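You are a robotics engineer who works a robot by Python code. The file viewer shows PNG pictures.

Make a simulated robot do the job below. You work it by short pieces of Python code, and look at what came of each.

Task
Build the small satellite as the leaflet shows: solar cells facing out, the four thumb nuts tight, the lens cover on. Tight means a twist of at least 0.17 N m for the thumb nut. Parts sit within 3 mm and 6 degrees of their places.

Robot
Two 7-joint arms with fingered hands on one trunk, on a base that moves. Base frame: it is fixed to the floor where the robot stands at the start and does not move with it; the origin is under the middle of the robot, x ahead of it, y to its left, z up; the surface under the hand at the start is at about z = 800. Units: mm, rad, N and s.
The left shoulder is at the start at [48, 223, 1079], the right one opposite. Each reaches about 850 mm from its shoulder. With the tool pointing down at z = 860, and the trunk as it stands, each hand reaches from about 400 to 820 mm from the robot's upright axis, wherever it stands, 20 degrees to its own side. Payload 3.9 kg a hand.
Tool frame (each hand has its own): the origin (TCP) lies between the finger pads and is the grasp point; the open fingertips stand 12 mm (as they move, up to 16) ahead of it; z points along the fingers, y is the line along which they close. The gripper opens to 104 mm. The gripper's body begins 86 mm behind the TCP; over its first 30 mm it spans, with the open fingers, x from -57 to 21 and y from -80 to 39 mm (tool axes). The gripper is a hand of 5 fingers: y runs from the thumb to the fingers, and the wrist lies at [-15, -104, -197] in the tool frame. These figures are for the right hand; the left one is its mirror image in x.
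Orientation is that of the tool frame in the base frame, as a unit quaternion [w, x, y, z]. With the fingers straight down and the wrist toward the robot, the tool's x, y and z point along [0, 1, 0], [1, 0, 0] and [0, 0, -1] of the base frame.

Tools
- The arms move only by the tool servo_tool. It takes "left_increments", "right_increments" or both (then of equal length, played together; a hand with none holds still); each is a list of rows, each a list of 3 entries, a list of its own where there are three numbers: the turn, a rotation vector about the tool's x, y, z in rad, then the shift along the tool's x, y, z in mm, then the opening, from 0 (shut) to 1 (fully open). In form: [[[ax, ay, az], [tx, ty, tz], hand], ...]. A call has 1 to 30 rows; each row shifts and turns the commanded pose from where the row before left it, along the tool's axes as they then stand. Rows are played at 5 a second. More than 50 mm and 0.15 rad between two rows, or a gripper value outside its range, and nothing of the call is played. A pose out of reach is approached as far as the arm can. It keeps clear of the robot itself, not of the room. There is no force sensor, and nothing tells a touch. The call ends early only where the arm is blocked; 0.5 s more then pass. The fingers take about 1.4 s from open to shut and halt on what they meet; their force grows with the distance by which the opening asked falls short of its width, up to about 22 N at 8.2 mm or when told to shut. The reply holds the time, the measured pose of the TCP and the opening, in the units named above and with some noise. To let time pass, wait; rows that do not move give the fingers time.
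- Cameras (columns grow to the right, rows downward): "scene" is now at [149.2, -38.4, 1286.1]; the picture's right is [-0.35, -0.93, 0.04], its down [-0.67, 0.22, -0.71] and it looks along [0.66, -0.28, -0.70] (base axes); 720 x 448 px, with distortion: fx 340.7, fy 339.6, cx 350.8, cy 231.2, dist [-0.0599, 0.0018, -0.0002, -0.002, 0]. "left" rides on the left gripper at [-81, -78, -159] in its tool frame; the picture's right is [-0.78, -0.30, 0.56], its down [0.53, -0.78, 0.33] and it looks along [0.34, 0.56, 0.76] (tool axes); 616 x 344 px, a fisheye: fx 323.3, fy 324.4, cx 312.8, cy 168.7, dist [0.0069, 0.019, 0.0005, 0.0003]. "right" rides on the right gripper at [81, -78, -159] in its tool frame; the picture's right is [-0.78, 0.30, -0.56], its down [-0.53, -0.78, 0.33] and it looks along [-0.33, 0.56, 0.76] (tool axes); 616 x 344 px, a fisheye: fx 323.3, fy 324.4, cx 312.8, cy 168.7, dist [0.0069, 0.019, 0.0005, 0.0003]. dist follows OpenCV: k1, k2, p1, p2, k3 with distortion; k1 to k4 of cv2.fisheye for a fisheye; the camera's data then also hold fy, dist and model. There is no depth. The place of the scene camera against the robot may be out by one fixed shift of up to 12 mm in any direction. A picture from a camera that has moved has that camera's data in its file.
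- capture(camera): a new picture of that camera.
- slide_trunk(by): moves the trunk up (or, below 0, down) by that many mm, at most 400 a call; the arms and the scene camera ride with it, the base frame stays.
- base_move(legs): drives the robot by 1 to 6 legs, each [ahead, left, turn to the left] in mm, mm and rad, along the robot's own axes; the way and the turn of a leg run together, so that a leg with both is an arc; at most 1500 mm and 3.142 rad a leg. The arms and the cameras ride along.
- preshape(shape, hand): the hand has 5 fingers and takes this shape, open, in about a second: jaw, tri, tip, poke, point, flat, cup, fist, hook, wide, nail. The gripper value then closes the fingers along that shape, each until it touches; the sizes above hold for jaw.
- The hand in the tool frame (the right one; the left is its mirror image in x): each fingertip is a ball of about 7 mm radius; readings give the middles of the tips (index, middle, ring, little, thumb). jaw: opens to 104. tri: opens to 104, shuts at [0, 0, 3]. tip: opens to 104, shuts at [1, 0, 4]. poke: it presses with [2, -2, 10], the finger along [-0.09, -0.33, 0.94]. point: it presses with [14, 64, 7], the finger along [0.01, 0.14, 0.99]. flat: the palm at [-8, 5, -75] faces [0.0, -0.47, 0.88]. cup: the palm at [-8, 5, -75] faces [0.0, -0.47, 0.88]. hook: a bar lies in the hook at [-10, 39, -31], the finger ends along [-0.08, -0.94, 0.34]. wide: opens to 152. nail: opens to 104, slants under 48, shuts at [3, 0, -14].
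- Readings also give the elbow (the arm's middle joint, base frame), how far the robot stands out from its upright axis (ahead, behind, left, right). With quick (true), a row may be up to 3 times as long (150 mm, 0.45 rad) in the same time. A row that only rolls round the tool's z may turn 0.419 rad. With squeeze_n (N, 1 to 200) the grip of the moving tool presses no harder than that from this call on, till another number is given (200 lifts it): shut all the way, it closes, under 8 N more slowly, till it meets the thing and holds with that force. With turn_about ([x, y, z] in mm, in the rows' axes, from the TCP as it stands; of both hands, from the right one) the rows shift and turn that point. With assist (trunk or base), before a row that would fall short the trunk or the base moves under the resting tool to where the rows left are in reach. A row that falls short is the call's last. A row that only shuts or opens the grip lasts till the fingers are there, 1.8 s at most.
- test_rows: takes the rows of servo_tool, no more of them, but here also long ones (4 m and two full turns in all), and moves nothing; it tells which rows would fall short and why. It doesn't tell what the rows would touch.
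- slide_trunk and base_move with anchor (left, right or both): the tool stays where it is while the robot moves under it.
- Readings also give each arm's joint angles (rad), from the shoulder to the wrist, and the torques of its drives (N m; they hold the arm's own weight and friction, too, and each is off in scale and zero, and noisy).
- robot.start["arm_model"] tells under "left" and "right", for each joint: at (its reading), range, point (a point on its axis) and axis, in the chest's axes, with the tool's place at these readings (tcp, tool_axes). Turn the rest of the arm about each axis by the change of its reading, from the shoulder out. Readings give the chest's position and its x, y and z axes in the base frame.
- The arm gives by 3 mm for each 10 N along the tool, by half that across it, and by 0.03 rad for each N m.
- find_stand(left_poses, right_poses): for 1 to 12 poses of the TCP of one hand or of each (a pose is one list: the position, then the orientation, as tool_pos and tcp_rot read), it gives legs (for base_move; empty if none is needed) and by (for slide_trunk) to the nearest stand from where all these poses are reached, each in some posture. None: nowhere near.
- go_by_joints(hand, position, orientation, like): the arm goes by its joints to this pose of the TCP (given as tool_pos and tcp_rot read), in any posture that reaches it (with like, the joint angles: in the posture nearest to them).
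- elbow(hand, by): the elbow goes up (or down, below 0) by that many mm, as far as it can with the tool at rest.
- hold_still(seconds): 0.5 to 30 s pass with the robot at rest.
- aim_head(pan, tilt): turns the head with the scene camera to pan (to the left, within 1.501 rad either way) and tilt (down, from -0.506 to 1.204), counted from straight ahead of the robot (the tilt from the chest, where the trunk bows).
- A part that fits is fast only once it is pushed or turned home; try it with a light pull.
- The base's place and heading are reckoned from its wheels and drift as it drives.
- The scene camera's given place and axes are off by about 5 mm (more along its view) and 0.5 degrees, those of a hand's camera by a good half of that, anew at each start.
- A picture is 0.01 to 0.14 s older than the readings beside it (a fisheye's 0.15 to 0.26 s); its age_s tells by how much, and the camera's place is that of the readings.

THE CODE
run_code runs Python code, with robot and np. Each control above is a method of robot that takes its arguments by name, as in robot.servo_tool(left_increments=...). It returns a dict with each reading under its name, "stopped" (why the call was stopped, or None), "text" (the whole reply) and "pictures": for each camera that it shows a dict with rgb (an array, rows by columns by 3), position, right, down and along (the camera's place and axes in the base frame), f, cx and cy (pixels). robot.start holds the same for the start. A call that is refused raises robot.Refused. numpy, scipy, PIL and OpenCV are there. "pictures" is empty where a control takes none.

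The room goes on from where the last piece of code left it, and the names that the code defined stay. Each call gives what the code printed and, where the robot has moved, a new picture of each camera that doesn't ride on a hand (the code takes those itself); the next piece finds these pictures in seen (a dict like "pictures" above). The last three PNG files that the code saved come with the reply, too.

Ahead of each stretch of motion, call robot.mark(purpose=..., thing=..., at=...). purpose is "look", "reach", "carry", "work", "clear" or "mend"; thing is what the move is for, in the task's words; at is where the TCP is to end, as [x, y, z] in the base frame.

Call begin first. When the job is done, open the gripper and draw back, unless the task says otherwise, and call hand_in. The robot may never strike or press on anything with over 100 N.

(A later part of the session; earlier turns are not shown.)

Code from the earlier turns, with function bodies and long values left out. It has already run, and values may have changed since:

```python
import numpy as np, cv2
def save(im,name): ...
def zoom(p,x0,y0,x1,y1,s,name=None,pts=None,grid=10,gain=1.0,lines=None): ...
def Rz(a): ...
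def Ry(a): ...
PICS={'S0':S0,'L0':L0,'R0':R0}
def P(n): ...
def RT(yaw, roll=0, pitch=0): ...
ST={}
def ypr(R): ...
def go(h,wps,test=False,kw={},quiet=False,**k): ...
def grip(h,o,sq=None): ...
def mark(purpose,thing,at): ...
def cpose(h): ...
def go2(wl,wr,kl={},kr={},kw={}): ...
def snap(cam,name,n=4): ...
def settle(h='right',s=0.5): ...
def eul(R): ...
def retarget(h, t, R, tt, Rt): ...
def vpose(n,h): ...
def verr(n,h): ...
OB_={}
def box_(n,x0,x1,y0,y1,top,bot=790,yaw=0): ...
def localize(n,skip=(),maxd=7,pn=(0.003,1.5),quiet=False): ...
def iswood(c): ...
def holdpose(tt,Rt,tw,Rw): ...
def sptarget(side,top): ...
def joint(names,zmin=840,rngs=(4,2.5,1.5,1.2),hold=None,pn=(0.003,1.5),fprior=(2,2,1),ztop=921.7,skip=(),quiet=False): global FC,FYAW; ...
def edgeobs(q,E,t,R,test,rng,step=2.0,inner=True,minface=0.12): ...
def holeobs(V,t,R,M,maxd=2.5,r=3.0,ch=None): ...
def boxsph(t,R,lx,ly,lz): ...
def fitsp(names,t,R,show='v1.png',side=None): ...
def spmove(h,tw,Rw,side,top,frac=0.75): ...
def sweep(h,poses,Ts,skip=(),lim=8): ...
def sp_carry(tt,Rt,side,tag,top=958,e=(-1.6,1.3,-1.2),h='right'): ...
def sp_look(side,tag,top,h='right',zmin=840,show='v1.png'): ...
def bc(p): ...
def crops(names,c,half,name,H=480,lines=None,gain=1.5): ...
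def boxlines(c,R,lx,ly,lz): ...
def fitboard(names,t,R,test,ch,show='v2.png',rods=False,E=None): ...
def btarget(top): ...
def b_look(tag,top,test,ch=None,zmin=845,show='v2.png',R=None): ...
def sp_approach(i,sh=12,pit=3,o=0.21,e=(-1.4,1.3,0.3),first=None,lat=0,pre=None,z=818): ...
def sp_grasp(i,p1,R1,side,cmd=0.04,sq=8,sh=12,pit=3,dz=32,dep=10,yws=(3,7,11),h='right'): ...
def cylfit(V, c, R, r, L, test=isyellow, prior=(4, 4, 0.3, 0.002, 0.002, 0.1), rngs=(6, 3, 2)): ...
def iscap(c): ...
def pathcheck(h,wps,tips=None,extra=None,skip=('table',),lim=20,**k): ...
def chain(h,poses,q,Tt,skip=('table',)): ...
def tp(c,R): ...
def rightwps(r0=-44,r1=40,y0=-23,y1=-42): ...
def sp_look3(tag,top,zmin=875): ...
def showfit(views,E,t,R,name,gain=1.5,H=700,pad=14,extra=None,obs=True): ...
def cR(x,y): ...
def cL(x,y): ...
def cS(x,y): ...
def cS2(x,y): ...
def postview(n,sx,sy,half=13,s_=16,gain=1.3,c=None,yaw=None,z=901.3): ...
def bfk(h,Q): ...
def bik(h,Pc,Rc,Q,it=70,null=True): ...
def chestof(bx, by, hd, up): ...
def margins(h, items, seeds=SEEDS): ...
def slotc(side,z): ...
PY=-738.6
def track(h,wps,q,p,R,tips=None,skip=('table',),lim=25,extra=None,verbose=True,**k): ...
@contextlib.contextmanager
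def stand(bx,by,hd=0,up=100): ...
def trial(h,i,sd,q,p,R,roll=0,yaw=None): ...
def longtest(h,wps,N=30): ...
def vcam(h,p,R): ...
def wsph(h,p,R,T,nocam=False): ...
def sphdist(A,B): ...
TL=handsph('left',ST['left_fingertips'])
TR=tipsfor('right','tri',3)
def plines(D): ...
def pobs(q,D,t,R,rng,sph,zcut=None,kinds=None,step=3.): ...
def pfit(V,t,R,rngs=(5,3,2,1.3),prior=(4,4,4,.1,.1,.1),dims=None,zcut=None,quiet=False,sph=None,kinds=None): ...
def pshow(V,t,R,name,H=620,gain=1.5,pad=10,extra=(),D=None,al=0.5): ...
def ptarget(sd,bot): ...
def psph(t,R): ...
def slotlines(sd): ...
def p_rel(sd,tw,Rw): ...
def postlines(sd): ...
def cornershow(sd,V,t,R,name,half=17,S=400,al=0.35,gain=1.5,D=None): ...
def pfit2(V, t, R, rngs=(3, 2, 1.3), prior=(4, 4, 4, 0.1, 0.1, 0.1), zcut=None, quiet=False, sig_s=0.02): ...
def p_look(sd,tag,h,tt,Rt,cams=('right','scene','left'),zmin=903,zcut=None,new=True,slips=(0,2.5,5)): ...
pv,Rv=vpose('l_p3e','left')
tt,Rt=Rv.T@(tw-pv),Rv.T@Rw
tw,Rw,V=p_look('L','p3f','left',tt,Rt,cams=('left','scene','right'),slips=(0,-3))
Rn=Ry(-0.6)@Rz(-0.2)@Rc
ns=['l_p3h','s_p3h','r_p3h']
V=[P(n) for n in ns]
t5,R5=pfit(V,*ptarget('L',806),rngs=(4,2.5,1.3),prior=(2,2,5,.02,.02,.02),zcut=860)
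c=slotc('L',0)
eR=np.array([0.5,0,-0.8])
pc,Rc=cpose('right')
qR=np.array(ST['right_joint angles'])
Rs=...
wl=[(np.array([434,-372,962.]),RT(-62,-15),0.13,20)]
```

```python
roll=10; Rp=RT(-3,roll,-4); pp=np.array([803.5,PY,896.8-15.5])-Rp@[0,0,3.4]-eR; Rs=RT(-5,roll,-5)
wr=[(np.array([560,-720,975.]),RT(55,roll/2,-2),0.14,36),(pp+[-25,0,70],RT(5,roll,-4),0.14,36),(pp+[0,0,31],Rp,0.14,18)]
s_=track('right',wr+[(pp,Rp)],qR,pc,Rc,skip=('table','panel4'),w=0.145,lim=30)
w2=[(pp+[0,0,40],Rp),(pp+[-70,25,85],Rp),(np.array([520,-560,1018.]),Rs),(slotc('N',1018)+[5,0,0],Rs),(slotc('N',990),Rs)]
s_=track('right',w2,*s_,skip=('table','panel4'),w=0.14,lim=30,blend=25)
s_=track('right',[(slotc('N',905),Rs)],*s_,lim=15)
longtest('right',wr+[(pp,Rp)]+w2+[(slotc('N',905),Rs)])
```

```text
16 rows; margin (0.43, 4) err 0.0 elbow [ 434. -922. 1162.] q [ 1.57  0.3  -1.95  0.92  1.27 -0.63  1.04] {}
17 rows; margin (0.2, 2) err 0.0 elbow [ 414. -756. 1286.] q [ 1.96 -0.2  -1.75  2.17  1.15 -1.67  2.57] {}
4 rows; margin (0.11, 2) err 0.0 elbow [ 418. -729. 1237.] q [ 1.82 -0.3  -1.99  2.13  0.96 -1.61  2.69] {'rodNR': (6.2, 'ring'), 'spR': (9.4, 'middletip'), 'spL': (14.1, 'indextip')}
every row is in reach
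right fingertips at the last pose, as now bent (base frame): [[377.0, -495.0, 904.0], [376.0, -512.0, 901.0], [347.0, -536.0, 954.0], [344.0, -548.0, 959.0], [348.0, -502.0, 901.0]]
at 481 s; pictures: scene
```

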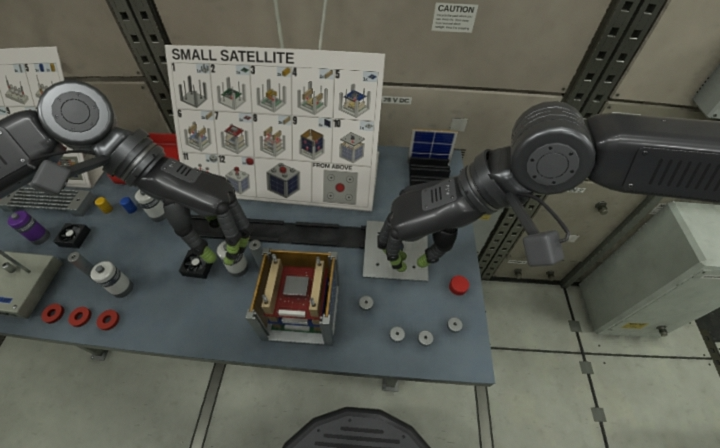

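```python
mark('reach','solar panel',pp)
go2(wl,wr,kr=dict(w=0.145)); settle('right'); print(ST['right_fingertips'])
ns=['r_p4a','s_p4a','l_p4a']
for c,n in zip(('right','scene','left'),ns): snap(c,n)
joint(ns[1:],zmin=903); localize(ns[0]); e_=verr(ns[0],'right'); V=[P(n) for n in ns[:2]]; best=None
for x_,a in ((798.5,-1.7),(804,1.7)):
    t,R=pfit(V,np.array([x_,PY,897]),Ry(a),rngs=(4,2.5,1.3),prior=(2,2,0.4,.01,.03,.02),zcut=830)
    if best is None or pfit.n>best[0]: best=(pfit.n,t,R)
t,R=pfit(V,best[1],best[2],rngs=(2,1.3),prior=(2,2,0.4,.01,.03,.02),zcut=830)
pshow(V,t,R,'v1.png',al=0.4)
pv,Rv=vpose(ns[0],'right'); print([pv+Rv@np.array(ST['right_fingertips'][i]) for i in (0,1,4)])
save(cv2.resize(PICS['l_p4a']['rgb'],None,fx=2,fy=2,interpolation=cv2.INTER_CUBIC).astype(float)*1.2,'v2.png')
```

```text
left t 485.5 pos [ 434.69 -373.24  960.9 ] ypr [-62.37 -15.18  -0.17] w 12.4 meas-cmd [ 0.69 -1.24 -1.1 ] [-0.23  0.08 -0.32] stopped None q [1.161, 1.375, -1.185, 2.044, 1.997, -1.087, -0.485]
right t 485.5 pos [ 804.91 -739.13  917.7 ] ypr [-2.97  9.7  -4.31] w 14.3 meas-cmd [2.18 0.05 1.26] [-0.32 -0.29 -0.02] stopped None q [1.635, 0.319, -1.944, 0.965, 1.295, -0.674, 1.028]
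right t 486.0 pos [ 804.91 -739.03  917.6 ] ypr [-2.97  9.7  -4.31] w 14.3 meas-cmd [2.18 0.15 1.16] [-0.32 -0.29 -0.02] stopped None q [1.635, 0.319, -1.944, 0.965, 1.295, -0.674, 1.03]
[[9.1, 13.9, 3.8], [-8.1, 14.0, 3.7], [-24.8, -6.5, -54.8], [-36.1, -8.9, -61.3], [0.3, -15.0, 2.6]]
frame [ 416.73 -503.35    1.02] [('s_p4a', 115, 12, [-0.6, -0.9, -0.7, 0.5, -0.8, -0.6]), ('l_p4a', 82, 6, [1.9, 4.5, -0.5, 1.5, -2.4, 0.2])]
r_p4a no features
vision [ 805.64 -740.13  918.04] [-2.96  9.64 -4.22] vis-cmd [ 2.91 -0.96  1.6 ] [-0.37 -0.2   0.  ]
panel [ 798.96 -737.    900.44] [-0.09  0.03 -3.35] n [114, 209] good 144 med 0.36 
panel [ 807.96 -737.4   896.21] [-0.23 -0.19  3.68] n [164, 227] good 234 med 0.19 
panel [ 807.97 -737.37  896.2 ] [-0.26 -0.25  3.68] n [164, 224] good 236 med 0.17 
[array([ 820.25, -731.44,  916.83]), array([ 819.47, -748.4 ,  914.06]), array([ 790.94, -738.46,  914.44])]
at 486 s; pictures: scene, v1.png, v2.png
```

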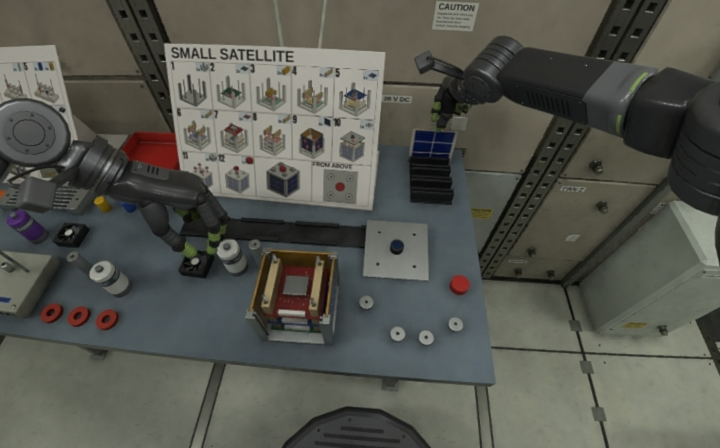

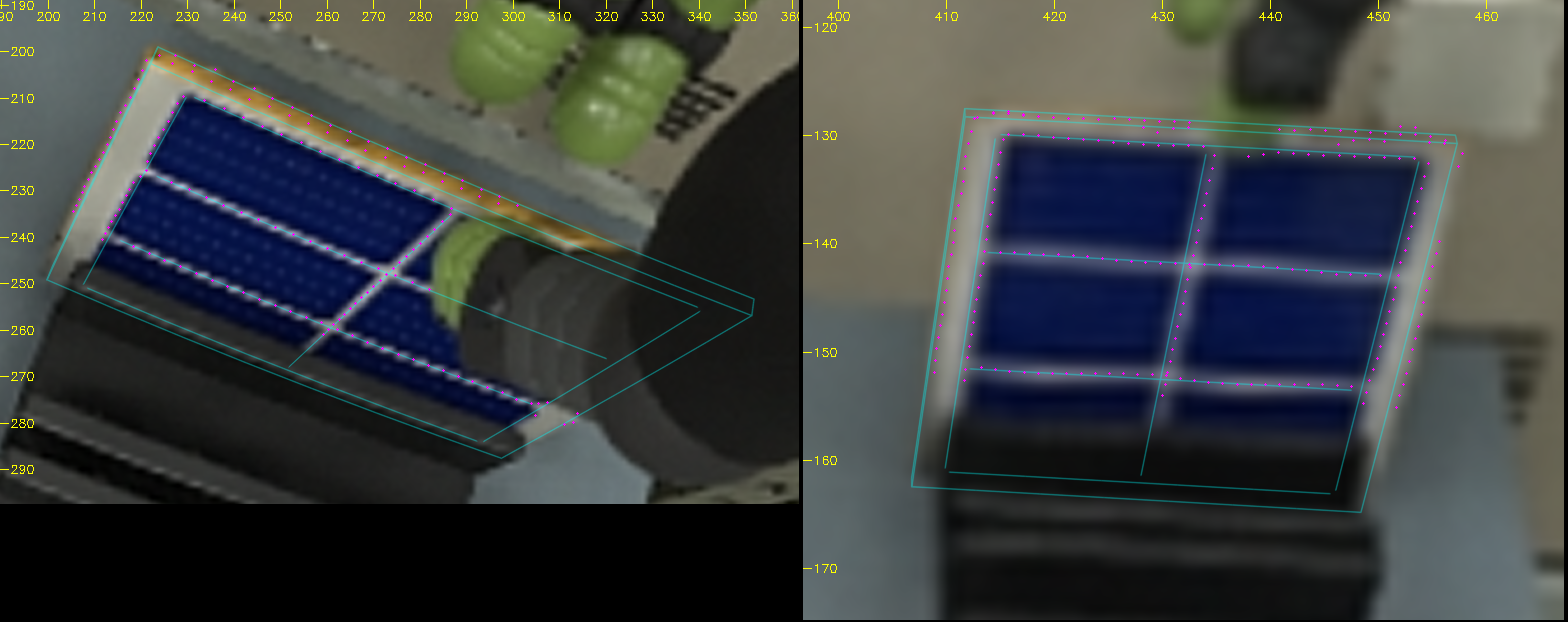

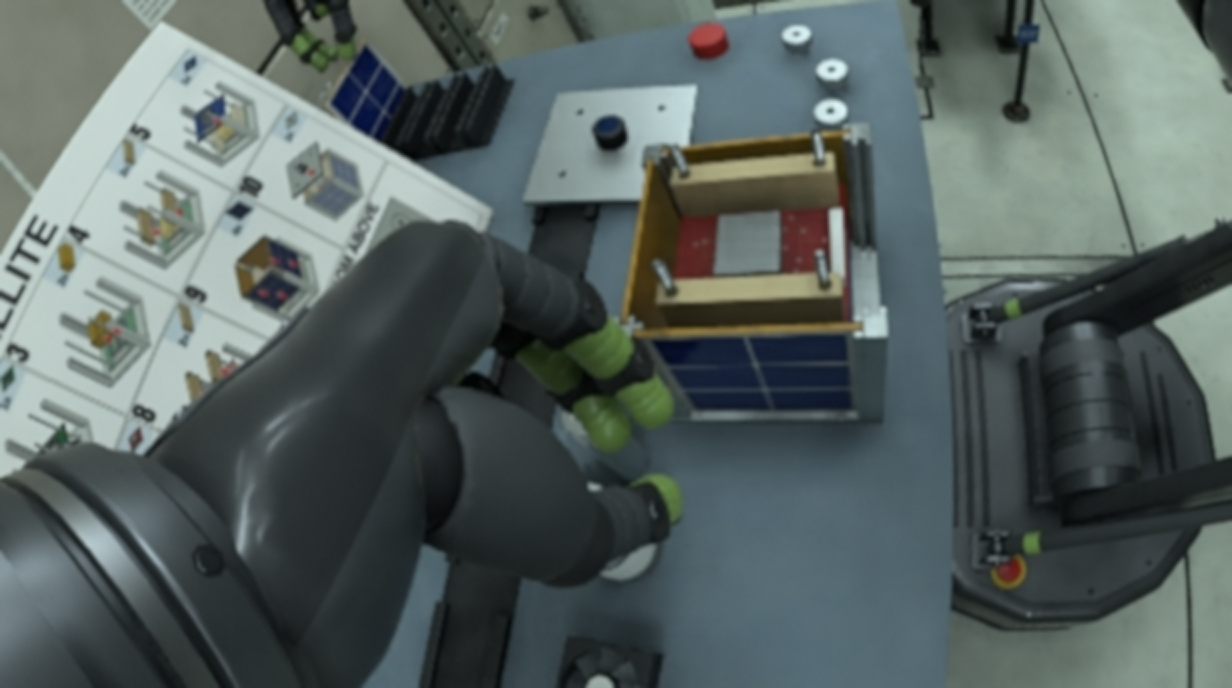

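```python
pc,Rc=cpose('right'); pp=pc+[1.0,1.5,-33]
go('right',[(pp,Rp,0.12,10)])
grip('right',0.0,14)
pg,Rg=cpose('right'); snap('right','r_p4g')
mark('carry','solar panel',slotc('N',905))
go('right',[(pg+[-1.5,0,20],None,None,12),(pg+[-4,0,40],None,None,12)]); print(ST['right_fingertips'])
ns=['r_p4b','s_p4b']
for c,n in zip(('right','scene'),ns): snap(c,n)
OB_.pop('panel4')
localize(ns[1]); V=[P(n) for n in ns]; e_=verr(ns[0],'right'); best=None; pv,Rv=vpose(ns[0],'right')
for a in (-4,0,4,8):
  for yw in (-4,0,4):
    R_=Rz(yw)@Ry(a); t_=pv+Rv@[0,-0.5,3.4]+R_@[0,0,15]
    t_,R_=pfit(V[:1],t_,R_,prior=(3,3,1,.05,.1,.05),quiet=True)
    if best is None or pfit.n>best[0]: best=(pfit.n,t_,R_)
tw,Rw=pfit(V[:1],best[1],best[2],rngs=(3,2,1.3),prior=(3,3,0.5,.05,.1,.05)); pshow(V,tw,Rw,'v1.png',al=0.4)
tt,Rt=Rv.T@(tw-pv),Rv.T@Rw; print('in tool',tt,eul(Rt))
t2,R2=ptarget('N',910); p_,R_=holdpose(tt,Rt,t2,R2); p_=p_-[-0.5,1.5,-0.5]; print(p_,ypr(R_))
pc,Rc=cpose('right')
wps=[(pc+[-70,30,50],None,None,30),(np.array([520,-555,1018.]),R_,None,40),(p_+[2,0,28],R_,None,30),(p_,R_,None,10)]
d=pathcheck('right',wps,extra=psph(tt,Rt),lim=20,w=0.14,blend=20); go('right',wps,test=True,blend=20)
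```

```text
right t 487.3 pos [ 804.11 -739.23  884.1 ] ypr [-2.9   9.68 -4.15] w 14.4 meas-cmd [ 0.38 -1.55  0.66] [-0.32 -0.13  0.07] stopped None q [1.573, 0.3, -1.946, 0.927, 1.251, -0.632, 1.051]
right t 488.4 pos [ 804.31 -739.53  883.8 ] ypr [-3.14  9.62 -4.21] w 0.2 meas-cmd [ 0.58 -1.85  0.36] [-0.39 -0.19 -0.18] stopped None q [1.573, 0.3, -1.946, 0.925, 1.251, -0.632, 1.051]
[[7.3, 4.6, 4.0], [-9.3, 6.2, 4.1], [-24.8, -7.0, -57.2], [-36.6, -8.9, -63.1], [0.3, -8.4, 3.1]]
right t 490.0 pos [ 801.71 -738.83  926.6 ] ypr [-2.97  9.7  -4.31] w 0.1 meas-cmd [ 1.98 -1.15  3.16] [-0.32 -0.29 -0.02] stopped None q [1.644, 0.33, -1.943, 0.993, 1.283, -0.688, 1.047]
[[7.3, 4.6, 4.0], [-7.8, 5.7, 4.6], [-25.7, -5.2, -64.9], [-37.1, -6.2, -70.3], [-1.0, -8.0, 3.1]]
s_p4b loc 12 med 0.13 [-0.56 -1.1  -1.08  0.36 -0.75 -0.51] bad set()
vision [ 801.81 -739.35  925.01] [-2.93  9.65 -4.27] vis-cmd [ 2.08 -1.68  1.57] [-0.36 -0.25  0.03]
panel [ 798.26 -738.15  931.23] [ 0.39 -0.35 -0.13] n [237] good 233 med 0.08 
in tool [ 2.05 -3.16 -6.21] [ -94.11    9.71 -175.24]
[ 366.09 -506.95  998.27] [-2.33 10.   -4.12]
20 rows; margin 0.25 err 0.0 end elbow [ 415. -771. 1296.] q [ 1.99 -0.15 -1.74  2.2   1.15 -1.61  2.5 ] {'rack': (13.7, 'held', [793.0, -735.0, 928.0]), 'rodFR': (13.2, 'held', [463.0, -537.0, 1021.0]), 'rodNR': (14.6, 'held', [367.0, -507.0, 1009.0]), 'rodNL': (14.4, 'held', [367.0, -507.0, 1009.0]), 'postNL': (9.3, 'held', [366.0, -507.0, 998.0]), 'postNR': (9.2, 'held', [366.0, -507.0, 998.0]), 'panR': (12.3, 'held', [366.0, -507.0, 998.0]), 'spR': (14.1, 'held', [366.0, -507.0, 998.0]), 'panL': (14.4, 'held', [366.0, -507.0, 998.0]), 'spL': (15.0, 'held', [366.0, -507.0, 998.0])}
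20 every row is in reach
right fingertips at the last pose, as now bent (base frame): [[372.0, -497.0, 996.0], [373.0, -513.0, 994.0], [355.0, -541.0, 1058.0], [354.0, -553.0, 1060.0], [359.0, -505.0, 995.0]]
at 490 s; pictures: scene, v1.png
```

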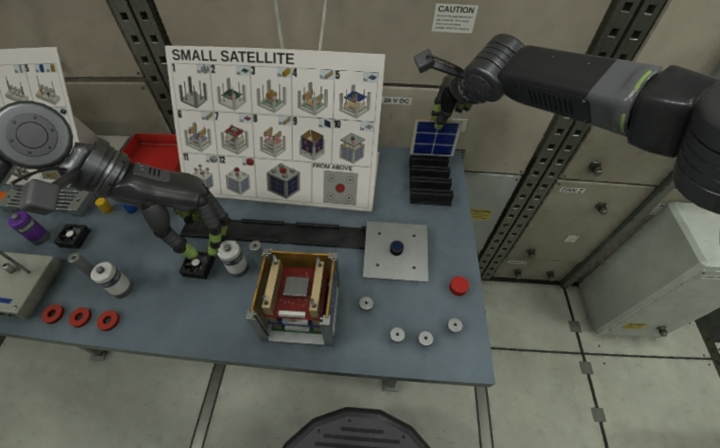

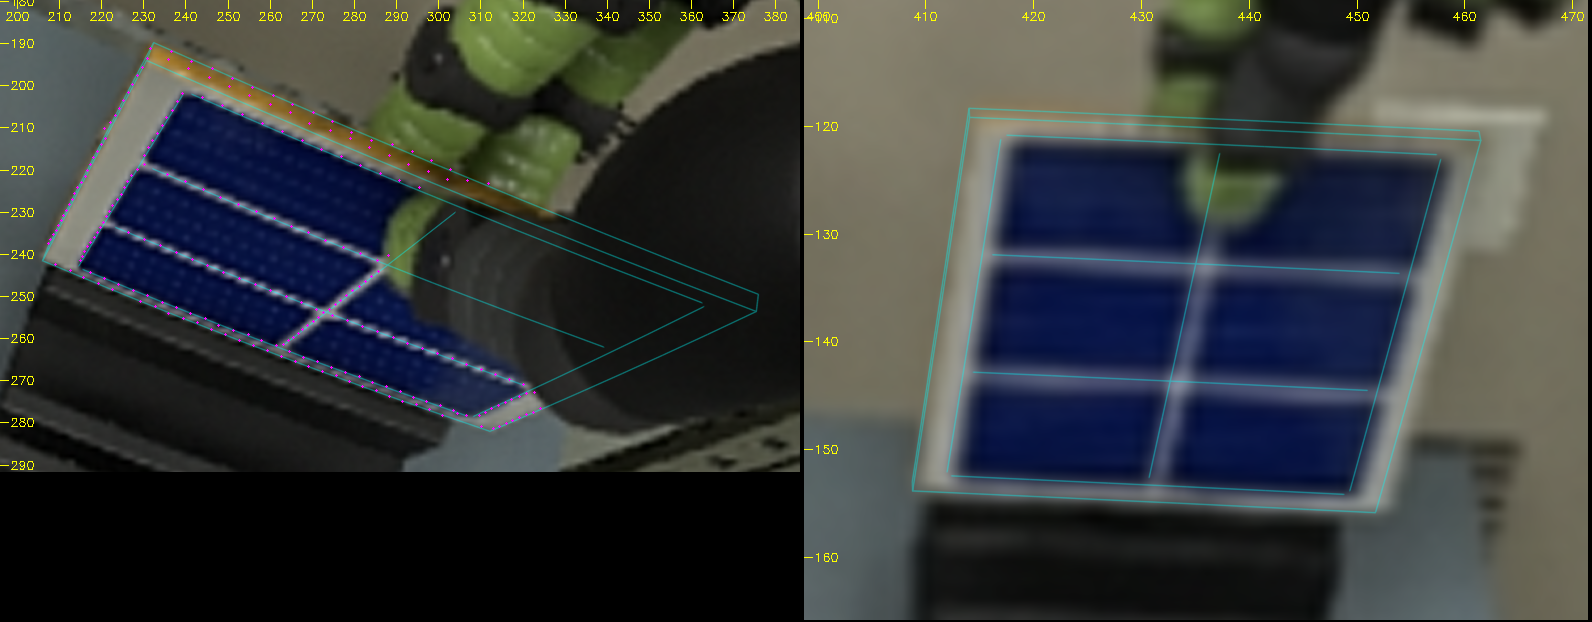

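```python
save(np.hstack([zoom(PICS[n],190,160,360,295,5,gain=1.6) for n in ('r_p4g','r_p4b')]),'v2.png')
pvg,Rvg=vpose('r_p4g','right')
t_,R_=pfit([P('r_p4g')],pvg+Rvg@[0,-0.5,3.4]+[0,0,14],Ry(2),prior=(3,3,2,.05,.1,.05),zcut=830); print('at grip',Rvg.T@(t_-pvg),eul(Rvg.T@R_))
t_,R_=pfit([P('r_p4b')],tw,Rw,prior=(3,3,3,.05,.1,.05),rngs=(2,1.3)); print('lifted',Rv.T@(t_-pv),eul(Rv.T@R_))
t_,R_=pfit2(V,tw,Rw); print('two views',Rv.T@(t_-pv),eul(Rv.T@R_))
```

```text
panel [ 800.24 -738.04  896.52] [-0.29 -0.19 -0.24] n [137] good 131 med 0.10 
at grip [  3.74  -3.14 -12.33] [ -93.52    9.59 -175.53]
panel [ 798.26 -738.15  931.22] [ 0.4  -0.35 -0.12] n [237] good 233 med 0.08 
lifted [ 2.04 -3.15 -6.21] [ -94.11    9.71 -175.23]
panel [ 797.71 -739.67  930.04] [ 0.53 -0.17 -0.83] n [231, 322] good 469 med 0.14 scale % [2.65 0.91]
two views [ 0.32 -3.69 -5.34] [ -94.24    9.52 -175.92]
at 490 s; pictures: v2.png
```

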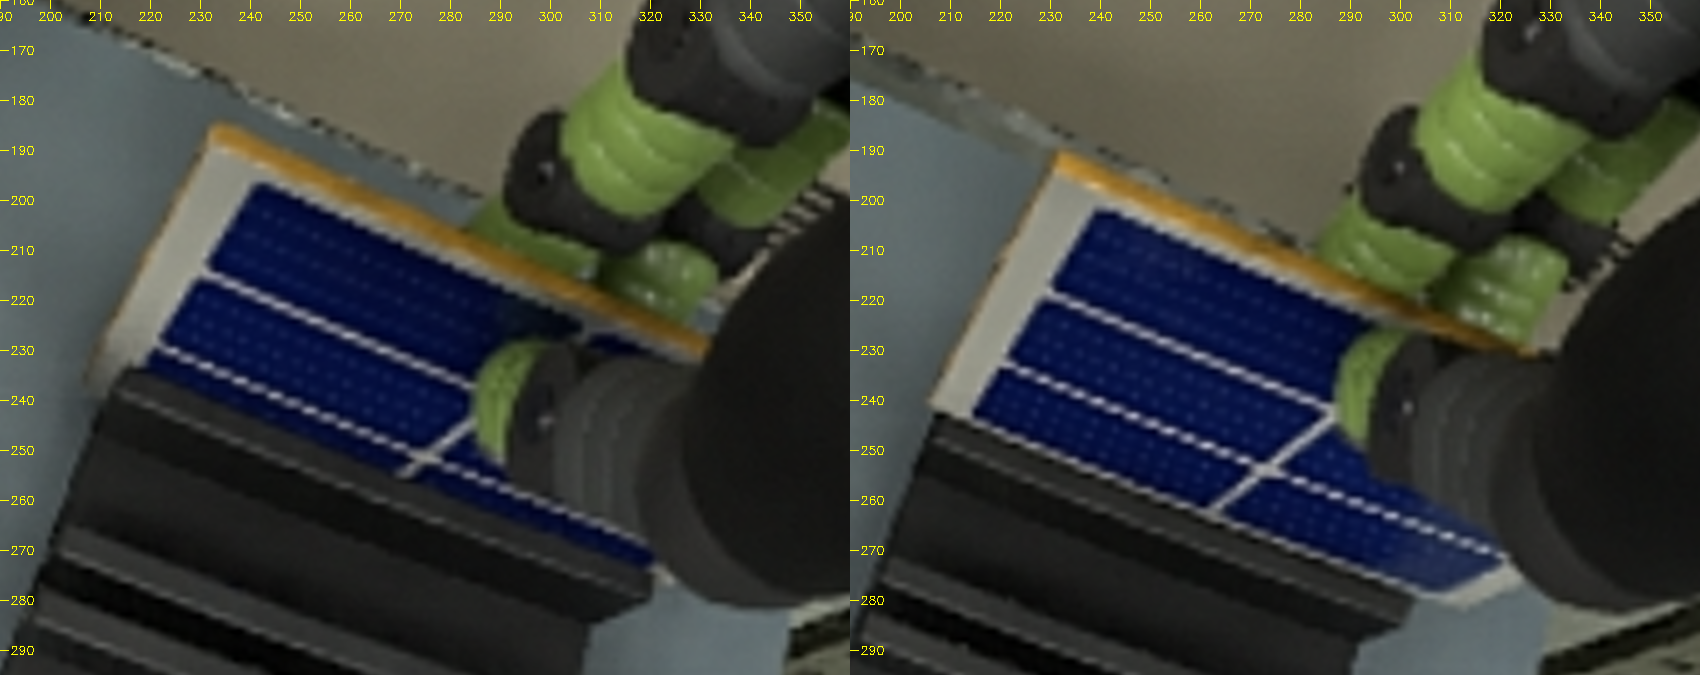

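```python
grip('right',0.0,18)
snap('right','r_p4c'); pv,Rv=vpose('r_p4c','right')
t_,R_=pfit([P('r_p4c')],pv+Rv@tt,Rv@Rt,prior=(3,3,3,.05,.1,.05),rngs=(3,2,1.3)); print('now',Rv.T@(t_-pv),eul(Rv.T@R_))
save(np.hstack([zoom(PICS[n],190,160,360,295,5,gain=1.6) for n in ('r_p4b','r_p4c')]),'v2.png')
```

```text
right t 490.6 pos [ 801.71 -739.03  926.6 ] ypr [-3.05  9.77 -4.21] w 0.1 meas-cmd [ 1.98 -1.35  3.16] [-0.24 -0.2  -0.09] stopped None q [1.644, 0.33, -1.943, 0.993, 1.283, -0.686, 1.047]
[[7.3, 4.6, 4.0], [-10.6, 6.1, 4.1], [-24.8, -3.8, -65.6], [-37.1, -6.2, -70.3], [-0.3, -6.9, 2.0]]
panel [ 798.45 -738.96  931.15] [-0.32  0.24  0.25] n [232] good 230 med 0.08 
now [ 1.39 -2.93 -6.24] [ -93.35    9.2  -174.99]
at 491 s; pictures: scene, v2.png
```

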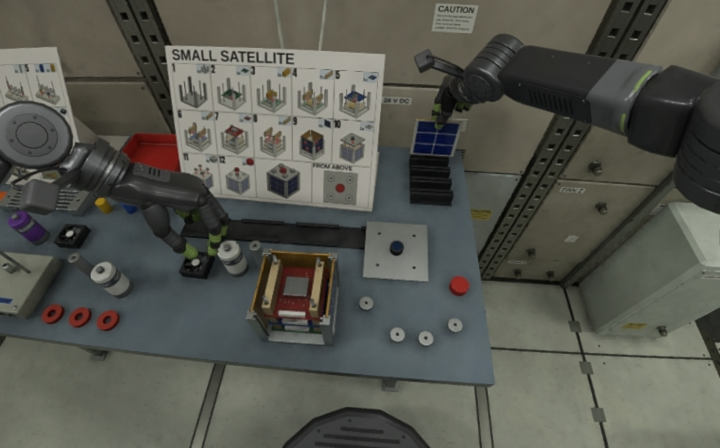

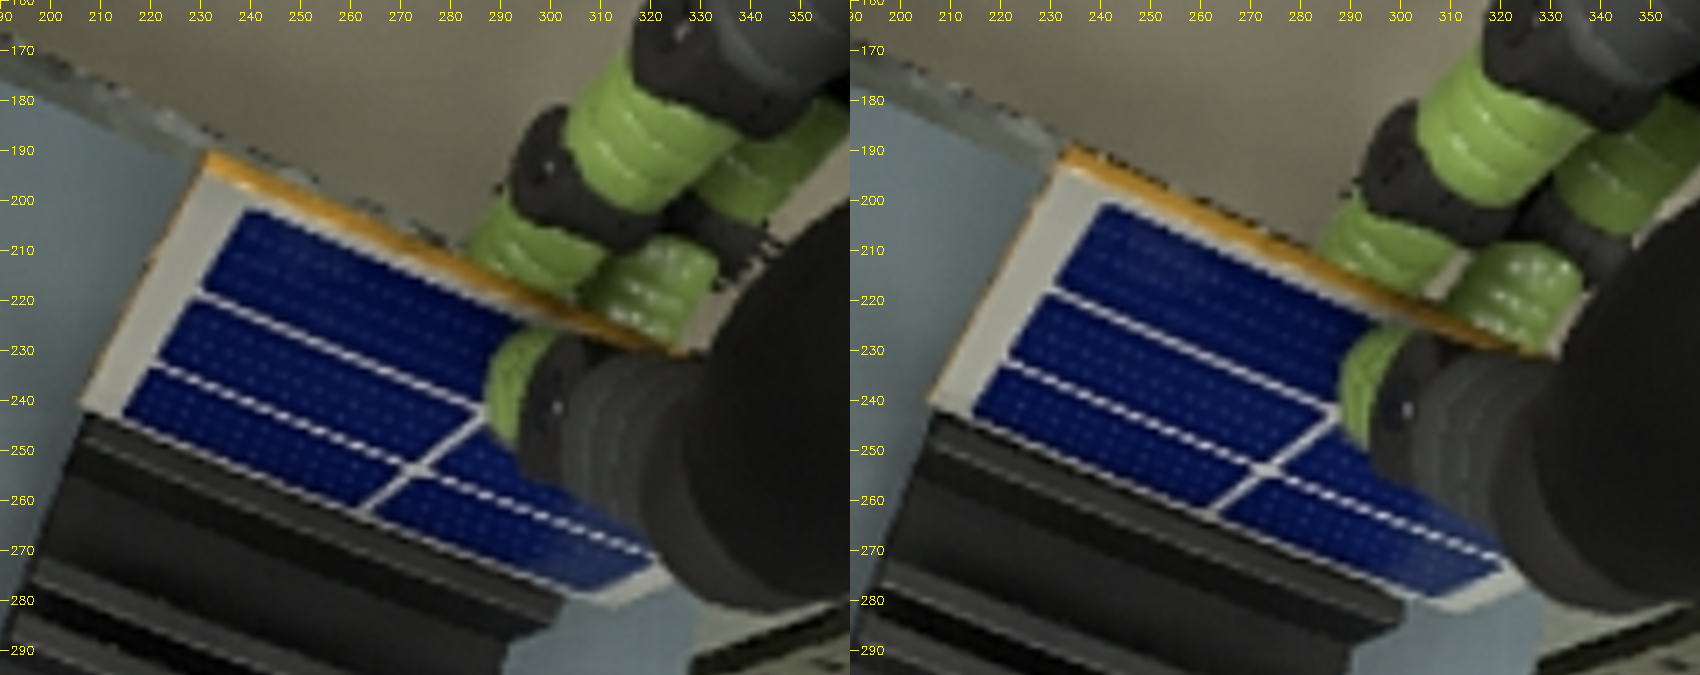

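```python
tt,Rt=Rv.T@(t_-pv),Rv.T@R_
t2,R2=ptarget('N',910); p_,R_=holdpose(tt,Rt,t2,R2); p_=p_-[-0.5,1.5,-0.5]; print(p_,ypr(R_))
pc,Rc=cpose('right')
wps=[(pc+[-70,30,52],None,None,28),(np.array([520,-555,1026.]),R_,None,38),(p_+[0,0,30],R_,None,28),(p_,R_,None,10)]
d=pathcheck('right',wps,extra=psph(tt,Rt),lim=20,w=0.14,blend=20)
if min(v[0] for v in d.values())>6:
    mark('carry','solar panel',p_-[0,0,90])
    go('right',wps,w=0.14,blend=20); settle('right')
    tw,Rw,V=p_look('N','p4d','right',tt,Rt,cams=('right','scene','left'))
```

```text
[ 365.94 -506.3   998.37] [-1.55  9.45 -4.53]
21 rows; margin 0.24 err 0.0 end elbow [ 412. -769. 1300.] q [ 2.   -0.16 -1.74  2.19  1.16 -1.6   2.5 ] {'rack': (13.1, 'held', [793.0, -735.0, 928.0]), 'rodFR': (17.5, 'held', [453.0, -534.0, 1027.0]), 'rodNL': (15.0, 'held', [366.0, -506.0, 998.0]), 'rodNR': (15.2, 'held', [366.0, -506.0, 998.0]), 'postNR': (9.2, 'held', [366.0, -506.0, 998.0]), 'postNL': (9.3, 'held', [366.0, -506.0, 998.0]), 'panR': (12.3, 'held', [366.0, -506.0, 998.0]), 'spR': (14.1, 'held', [366.0, -506.0, 998.0]), 'panL': (14.4, 'held', [366.0, -506.0, 998.0]), 'spL': (15.0, 'held', [366.0, -506.0, 998.0])}
right t 495.3 pos [ 365.8  -509.24  998.2 ] ypr [-1.32  9.31 -4.77] w 0.1 meas-cmd [-0.14 -2.95 -0.17] [-0.15 -0.23  0.2 ] stopped None q [1.815, -0.138, -1.679, 2.196, 1.051, -1.768, 2.412]
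right t 495.8 pos [ 365.8  -508.84  998.7 ] ypr [-1.32  9.31 -4.77] w 0.1 meas-cmd [-0.14 -2.55  0.33] [-0.15 -0.23  0.2 ] stopped None q [1.817, -0.138, -1.679, 2.196, 1.052, -1.768, 2.412]
frame [ 416.95 -502.74    0.61] [('r_p4d', 62, 5, [-4.7, 0.6, -2.4, 0.7, -0.3, -1.2]), ('s_p4d', 0, 6, [-0.7, -0.7, -1.1, 0.5, -0.7, -0.2]), ('l_p4d', 57, 3, [2.0, 2.1, 1.3, -0.0, -1.6, -0.8])]
vision [ 366.59 -510.06  998.31] [-1.49  9.11 -4.85] vis-cmd [ 0.65 -3.76 -0.06] [-0.34 -0.3   0.02]
panel [ 362.73 -508.86 1003.67] [10.67  2.19 -2.15] n [217, 87] good 260 med 0.13 scale % [ 0.62 -0.   -0.8 ]
in tool [ 1.93 -3.45 -5.44] [-102.75    5.67 -175.46]
corner +y (in,along,up) [-5.28 -2.19 10.37] corner -y [11.8  -0.62  6.64] top [ 0.42 -5.55] angles yaw,roll,pitch [10.06  2.19 -2.15]
at 496 s; pictures: scene, v1.png, v2.png
```

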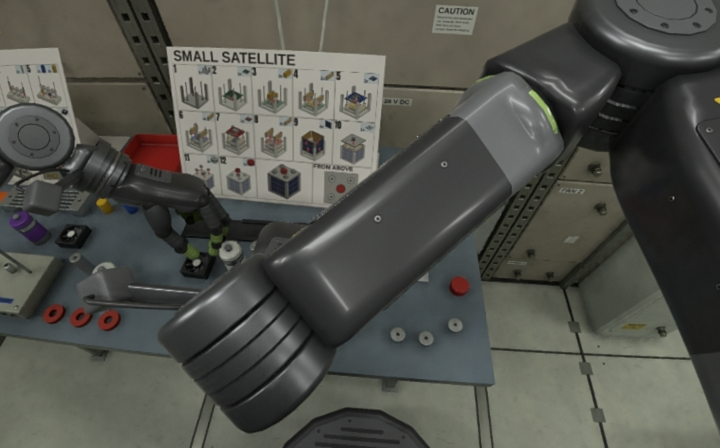

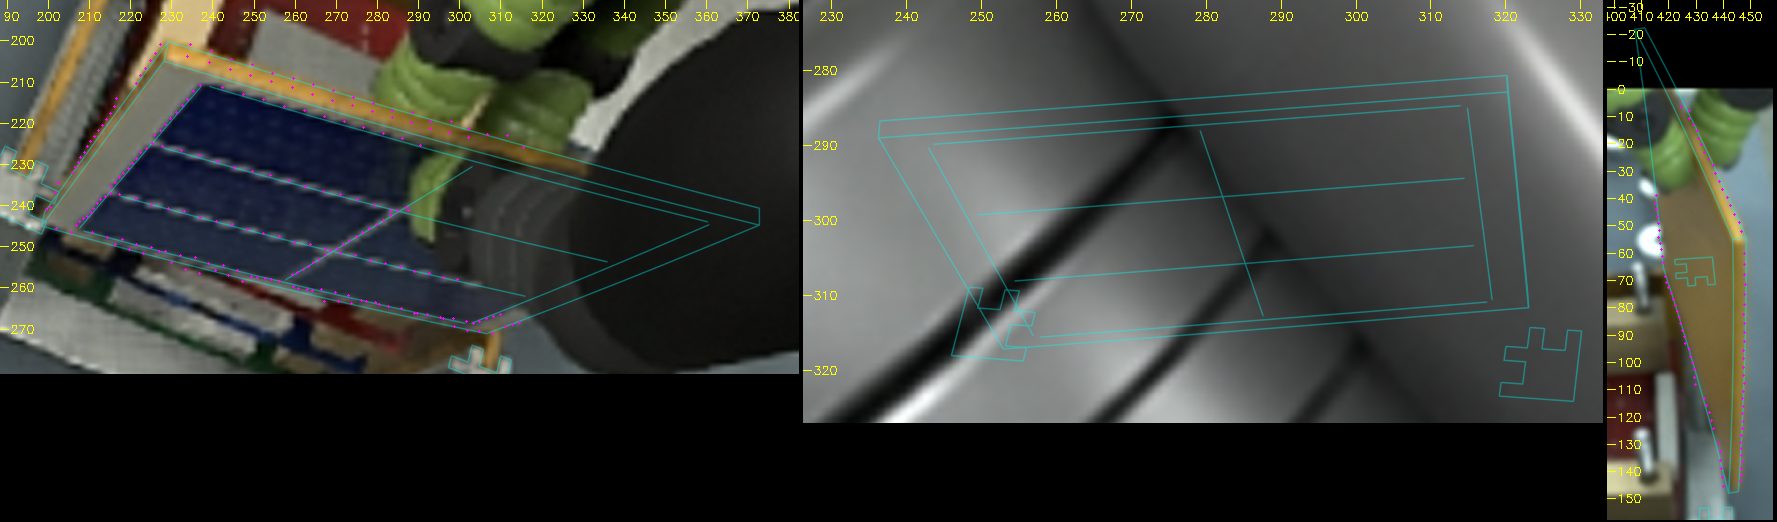

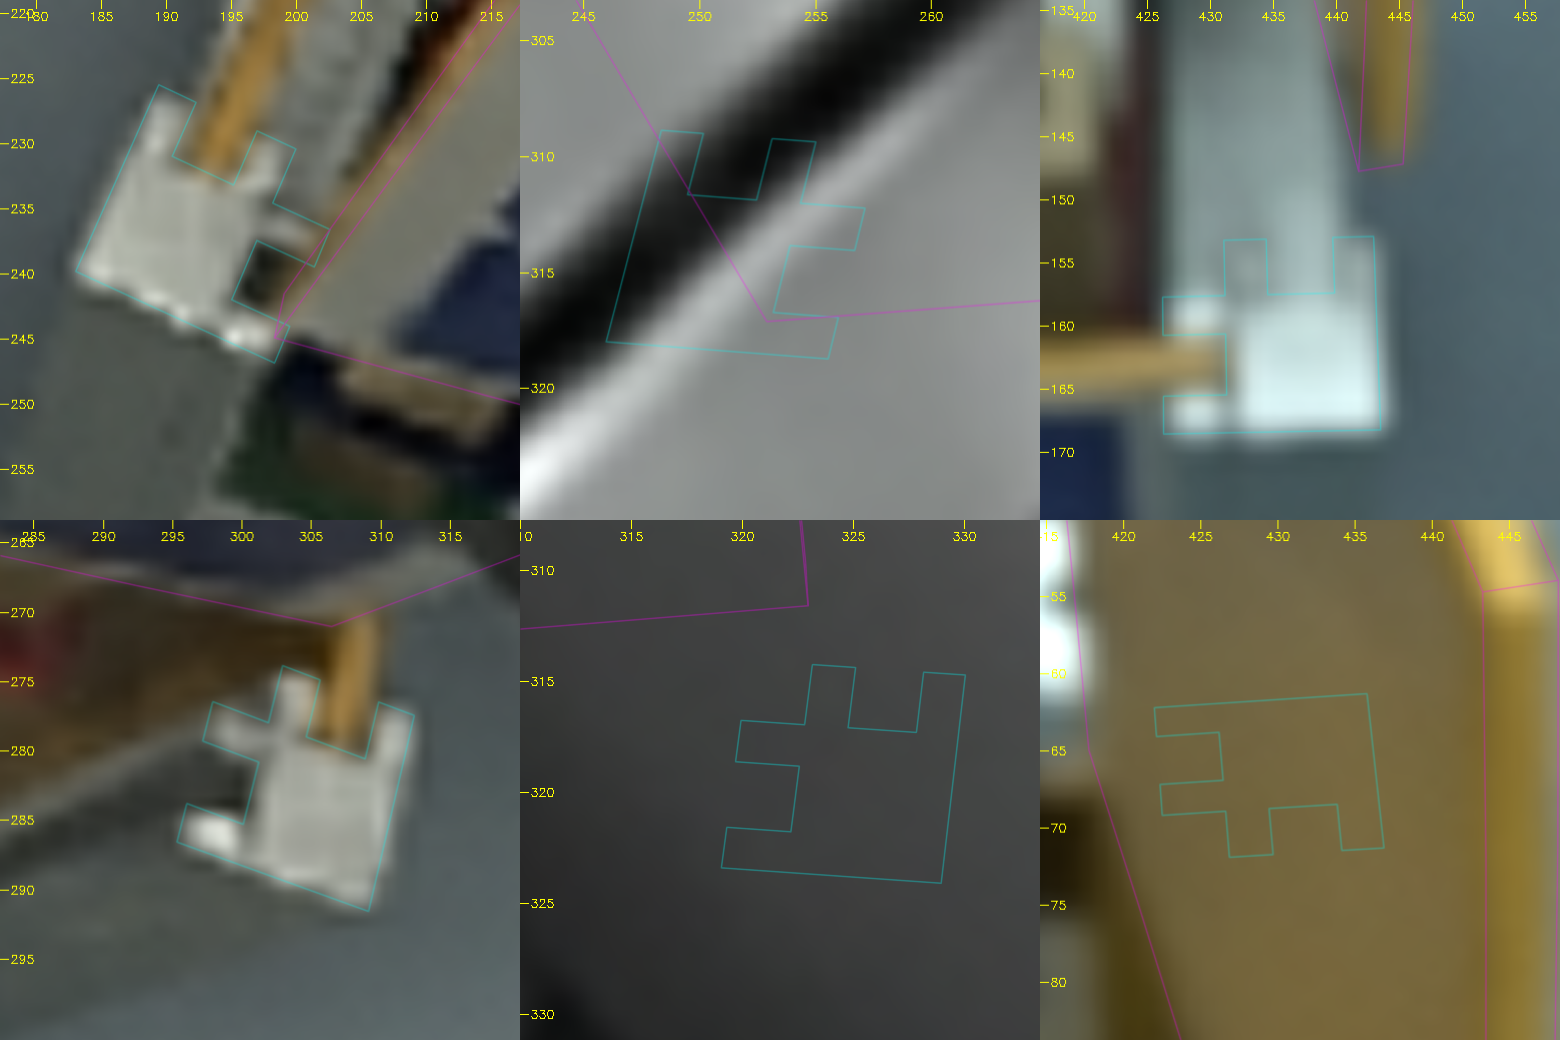

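```python
print(ST['right_fingertips'])
pv,Rv=vpose('r_p4d','right'); tt,Rt=Rv.T@(tw-pv),Rv.T@Rw
t2,R2=ptarget('N',906.5); pn,Rn=retarget('right',tw,Rw,t2,R2); pc,Rc=cpose('right'); print(pn-pc,ypr(Rn))
pathcheck('right',[(pn,Rn,None,4),(pn-[0,0,90],Rn,None,12)],lim=10)
go('right',[(pn,Rn,None,4)],w=0.06); settle('right'); print(ST['right_fingertips'])
tw,Rw,V=p_look('N','p4e','right',tt,Rt,cams=('right','left'),slips=(0,2))
```

```text
[[11.4, 1.0, 3.6], [-6.9, 6.5, 4.1], [-24.8, -3.8, -65.6], [-37.1, -6.2, -70.3], [-0.9, -8.1, 2.8]]
[-0.28  4.74 -3.38] [-11.81   6.85  -2.88]
11 rows; margin 0.13 err 0.0 end elbow [ 426. -735. 1194.] q [ 1.66 -0.27 -1.89  2.04  0.99 -1.77  2.6 ] {'rodNR': (9.1, 'ring', [366.0, -502.0, 905.0]), 'spL': (9.4, 'indextip', [366.0, -502.0, 905.0])}
right t 497.8 pos [ 366.2  -504.74  996.3 ] ypr [-11.51   7.01  -3.21] w 0.1 meas-cmd [ 0.54 -3.19  1.31] [ 0.09 -0.35  0.26] stopped None q [1.794, -0.215, -1.656, 2.082, 1.161, -1.868, 2.501]
right t 498.3 pos [ 365.7  -504.74  996.  ] ypr [-11.51   7.01  -3.21] w 0.1 meas-cmd [ 0.04 -3.19  1.01] [ 0.09 -0.35  0.26] stopped None q [1.792, -0.215, -1.658, 2.082, 1.161, -1.868, 2.503]
[[11.4, 1.0, 3.6], [-7.6, 5.9, 4.1], [-24.8, -3.8, -65.6], [-37.1, -6.2, -70.3], [0.1, -7.5, 3.1]]
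frame [ 417.09 -502.59    0.56] [('r_p4e', 74, 5, [-2.3, -0.1, -4.1, 1.4, -0.5, -0.7]), ('l_p4e', 58, 4, [1.8, 2.3, 0.3, 0.3, -1.3, -0.6])]
vision [ 366.63 -505.63  995.08] [-11.71   6.76  -3.13] vis-cmd [ 0.97 -4.07  0.09] [-0.14 -0.22  0.07]
panel [ 363.39 -502.79 1000.76] [-0.74 -0.58 -0.08] n [219, 146] good 304 med 0.13 scale % [0.35 1.94]
in tool [ 2.78 -3.45 -5.59] [-101.43    6.6  -175.69]
corner +y (in,along,up) [ 2.22 -0.64  4.97] corner -y [ 0.01 -0.61  5.96] top [1.   0.33] angles yaw,roll,pitch [-1.3  -0.58 -0.08]
at 498 s; pictures: scene, v1.png, v2.png
```

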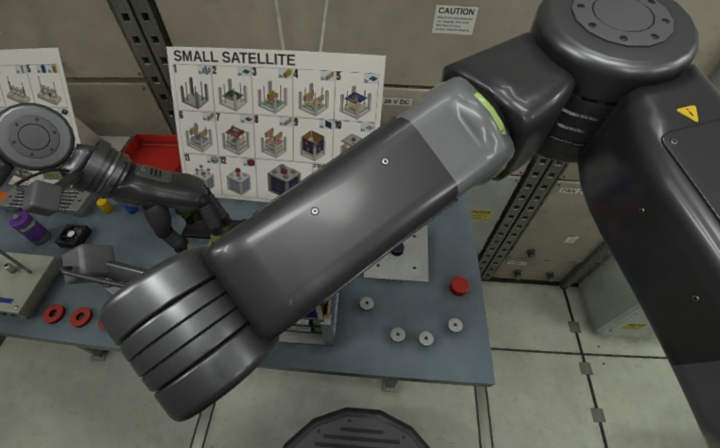

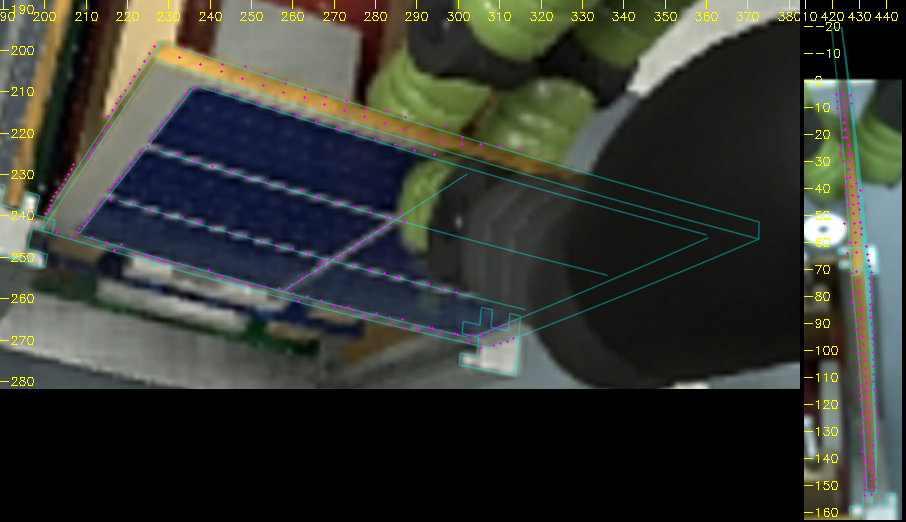

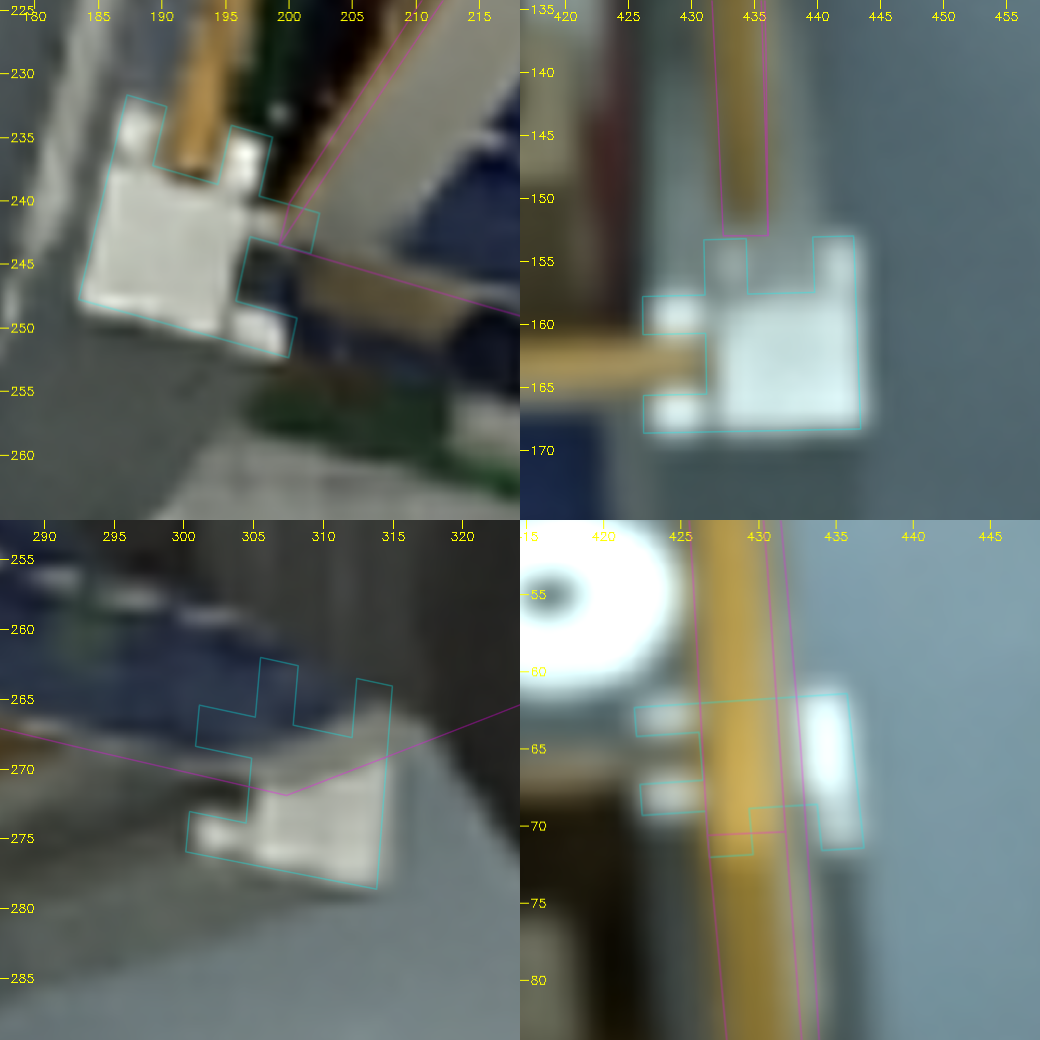

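```python
pv,Rv=vpose('r_p4e','right'); tt,Rt=Rv.T@(tw-pv),Rv.T@Rw
t2,R2=ptarget('N',903.6); pn,Rn=retarget('right',tw,Rw,t2,R2); pc,Rc=cpose('right'); print(pn-pc,ypr(Rn))
go('right',[(pn+[0.15,0,0],Rn,None,1.8)],w=0.012); settle('right'); print(ST['right_fingertips'])
tw,Rw,V=p_look('N','p4f','right',tt,Rt,cams=('right','left'),slips=(0,))
```

```text
[-1.04 -0.23 -3.15] [-10.54   7.41  -2.69]
right t 499.6 pos [ 363.7  -504.54  991.8 ] ypr [-10.55   7.28  -2.92] w 0.1 meas-cmd [-1.07 -2.76 -0.04] [-0.17 -0.2  -0.04] stopped None q [1.787, -0.209, -1.667, 2.096, 1.143, -1.854, 2.499]
right t 500.1 pos [ 363.7  -504.44  991.9 ] ypr [-10.55   7.28  -2.92] w 0.1 meas-cmd [-1.07 -2.66  0.06] [-0.17 -0.2  -0.04] stopped None q [1.787, -0.209, -1.667, 2.096, 1.143, -1.854, 2.499]
[[12.5, 2.2, 3.4], [-7.6, 5.9, 4.1], [-24.8, -3.8, -65.6], [-37.1, -6.2, -70.3], [0.1, -7.5, 3.1]]
frame [ 417.13 -503.      0.55] [('r_p4f', 71, 5, [-5.0, -0.6, -1.1, 0.6, -0.4, -2.1]), ('l_p4f', 57, 4, [2.3, 2.8, 0.7, 0.4, -1.8, -0.4])]
vision [ 365.25 -506.36  990.49] [-10.61   7.02  -3.01] vis-cmd [ 0.48 -4.57 -1.36] [-0.43 -0.24 -0.11]
panel [ 361.73 -503.71  995.49] [ 1.55  1.07 -0.94] n [209, 145] good 303 med 0.14 scale % [ 0.69 -3.95]
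in tool [ 2.55 -3.69 -4.92] [-102.5     5.15 -176.51]
corner +y (in,along,up) [-0.05  1.58  1.13] corner -y [ 1.67  1.62 -0.7 ] top [-0.7  -0.18] angles yaw,roll,pitch [ 1.01  1.07 -0.94]
at 500 s; pictures: scene, v1.png, v2.png
```

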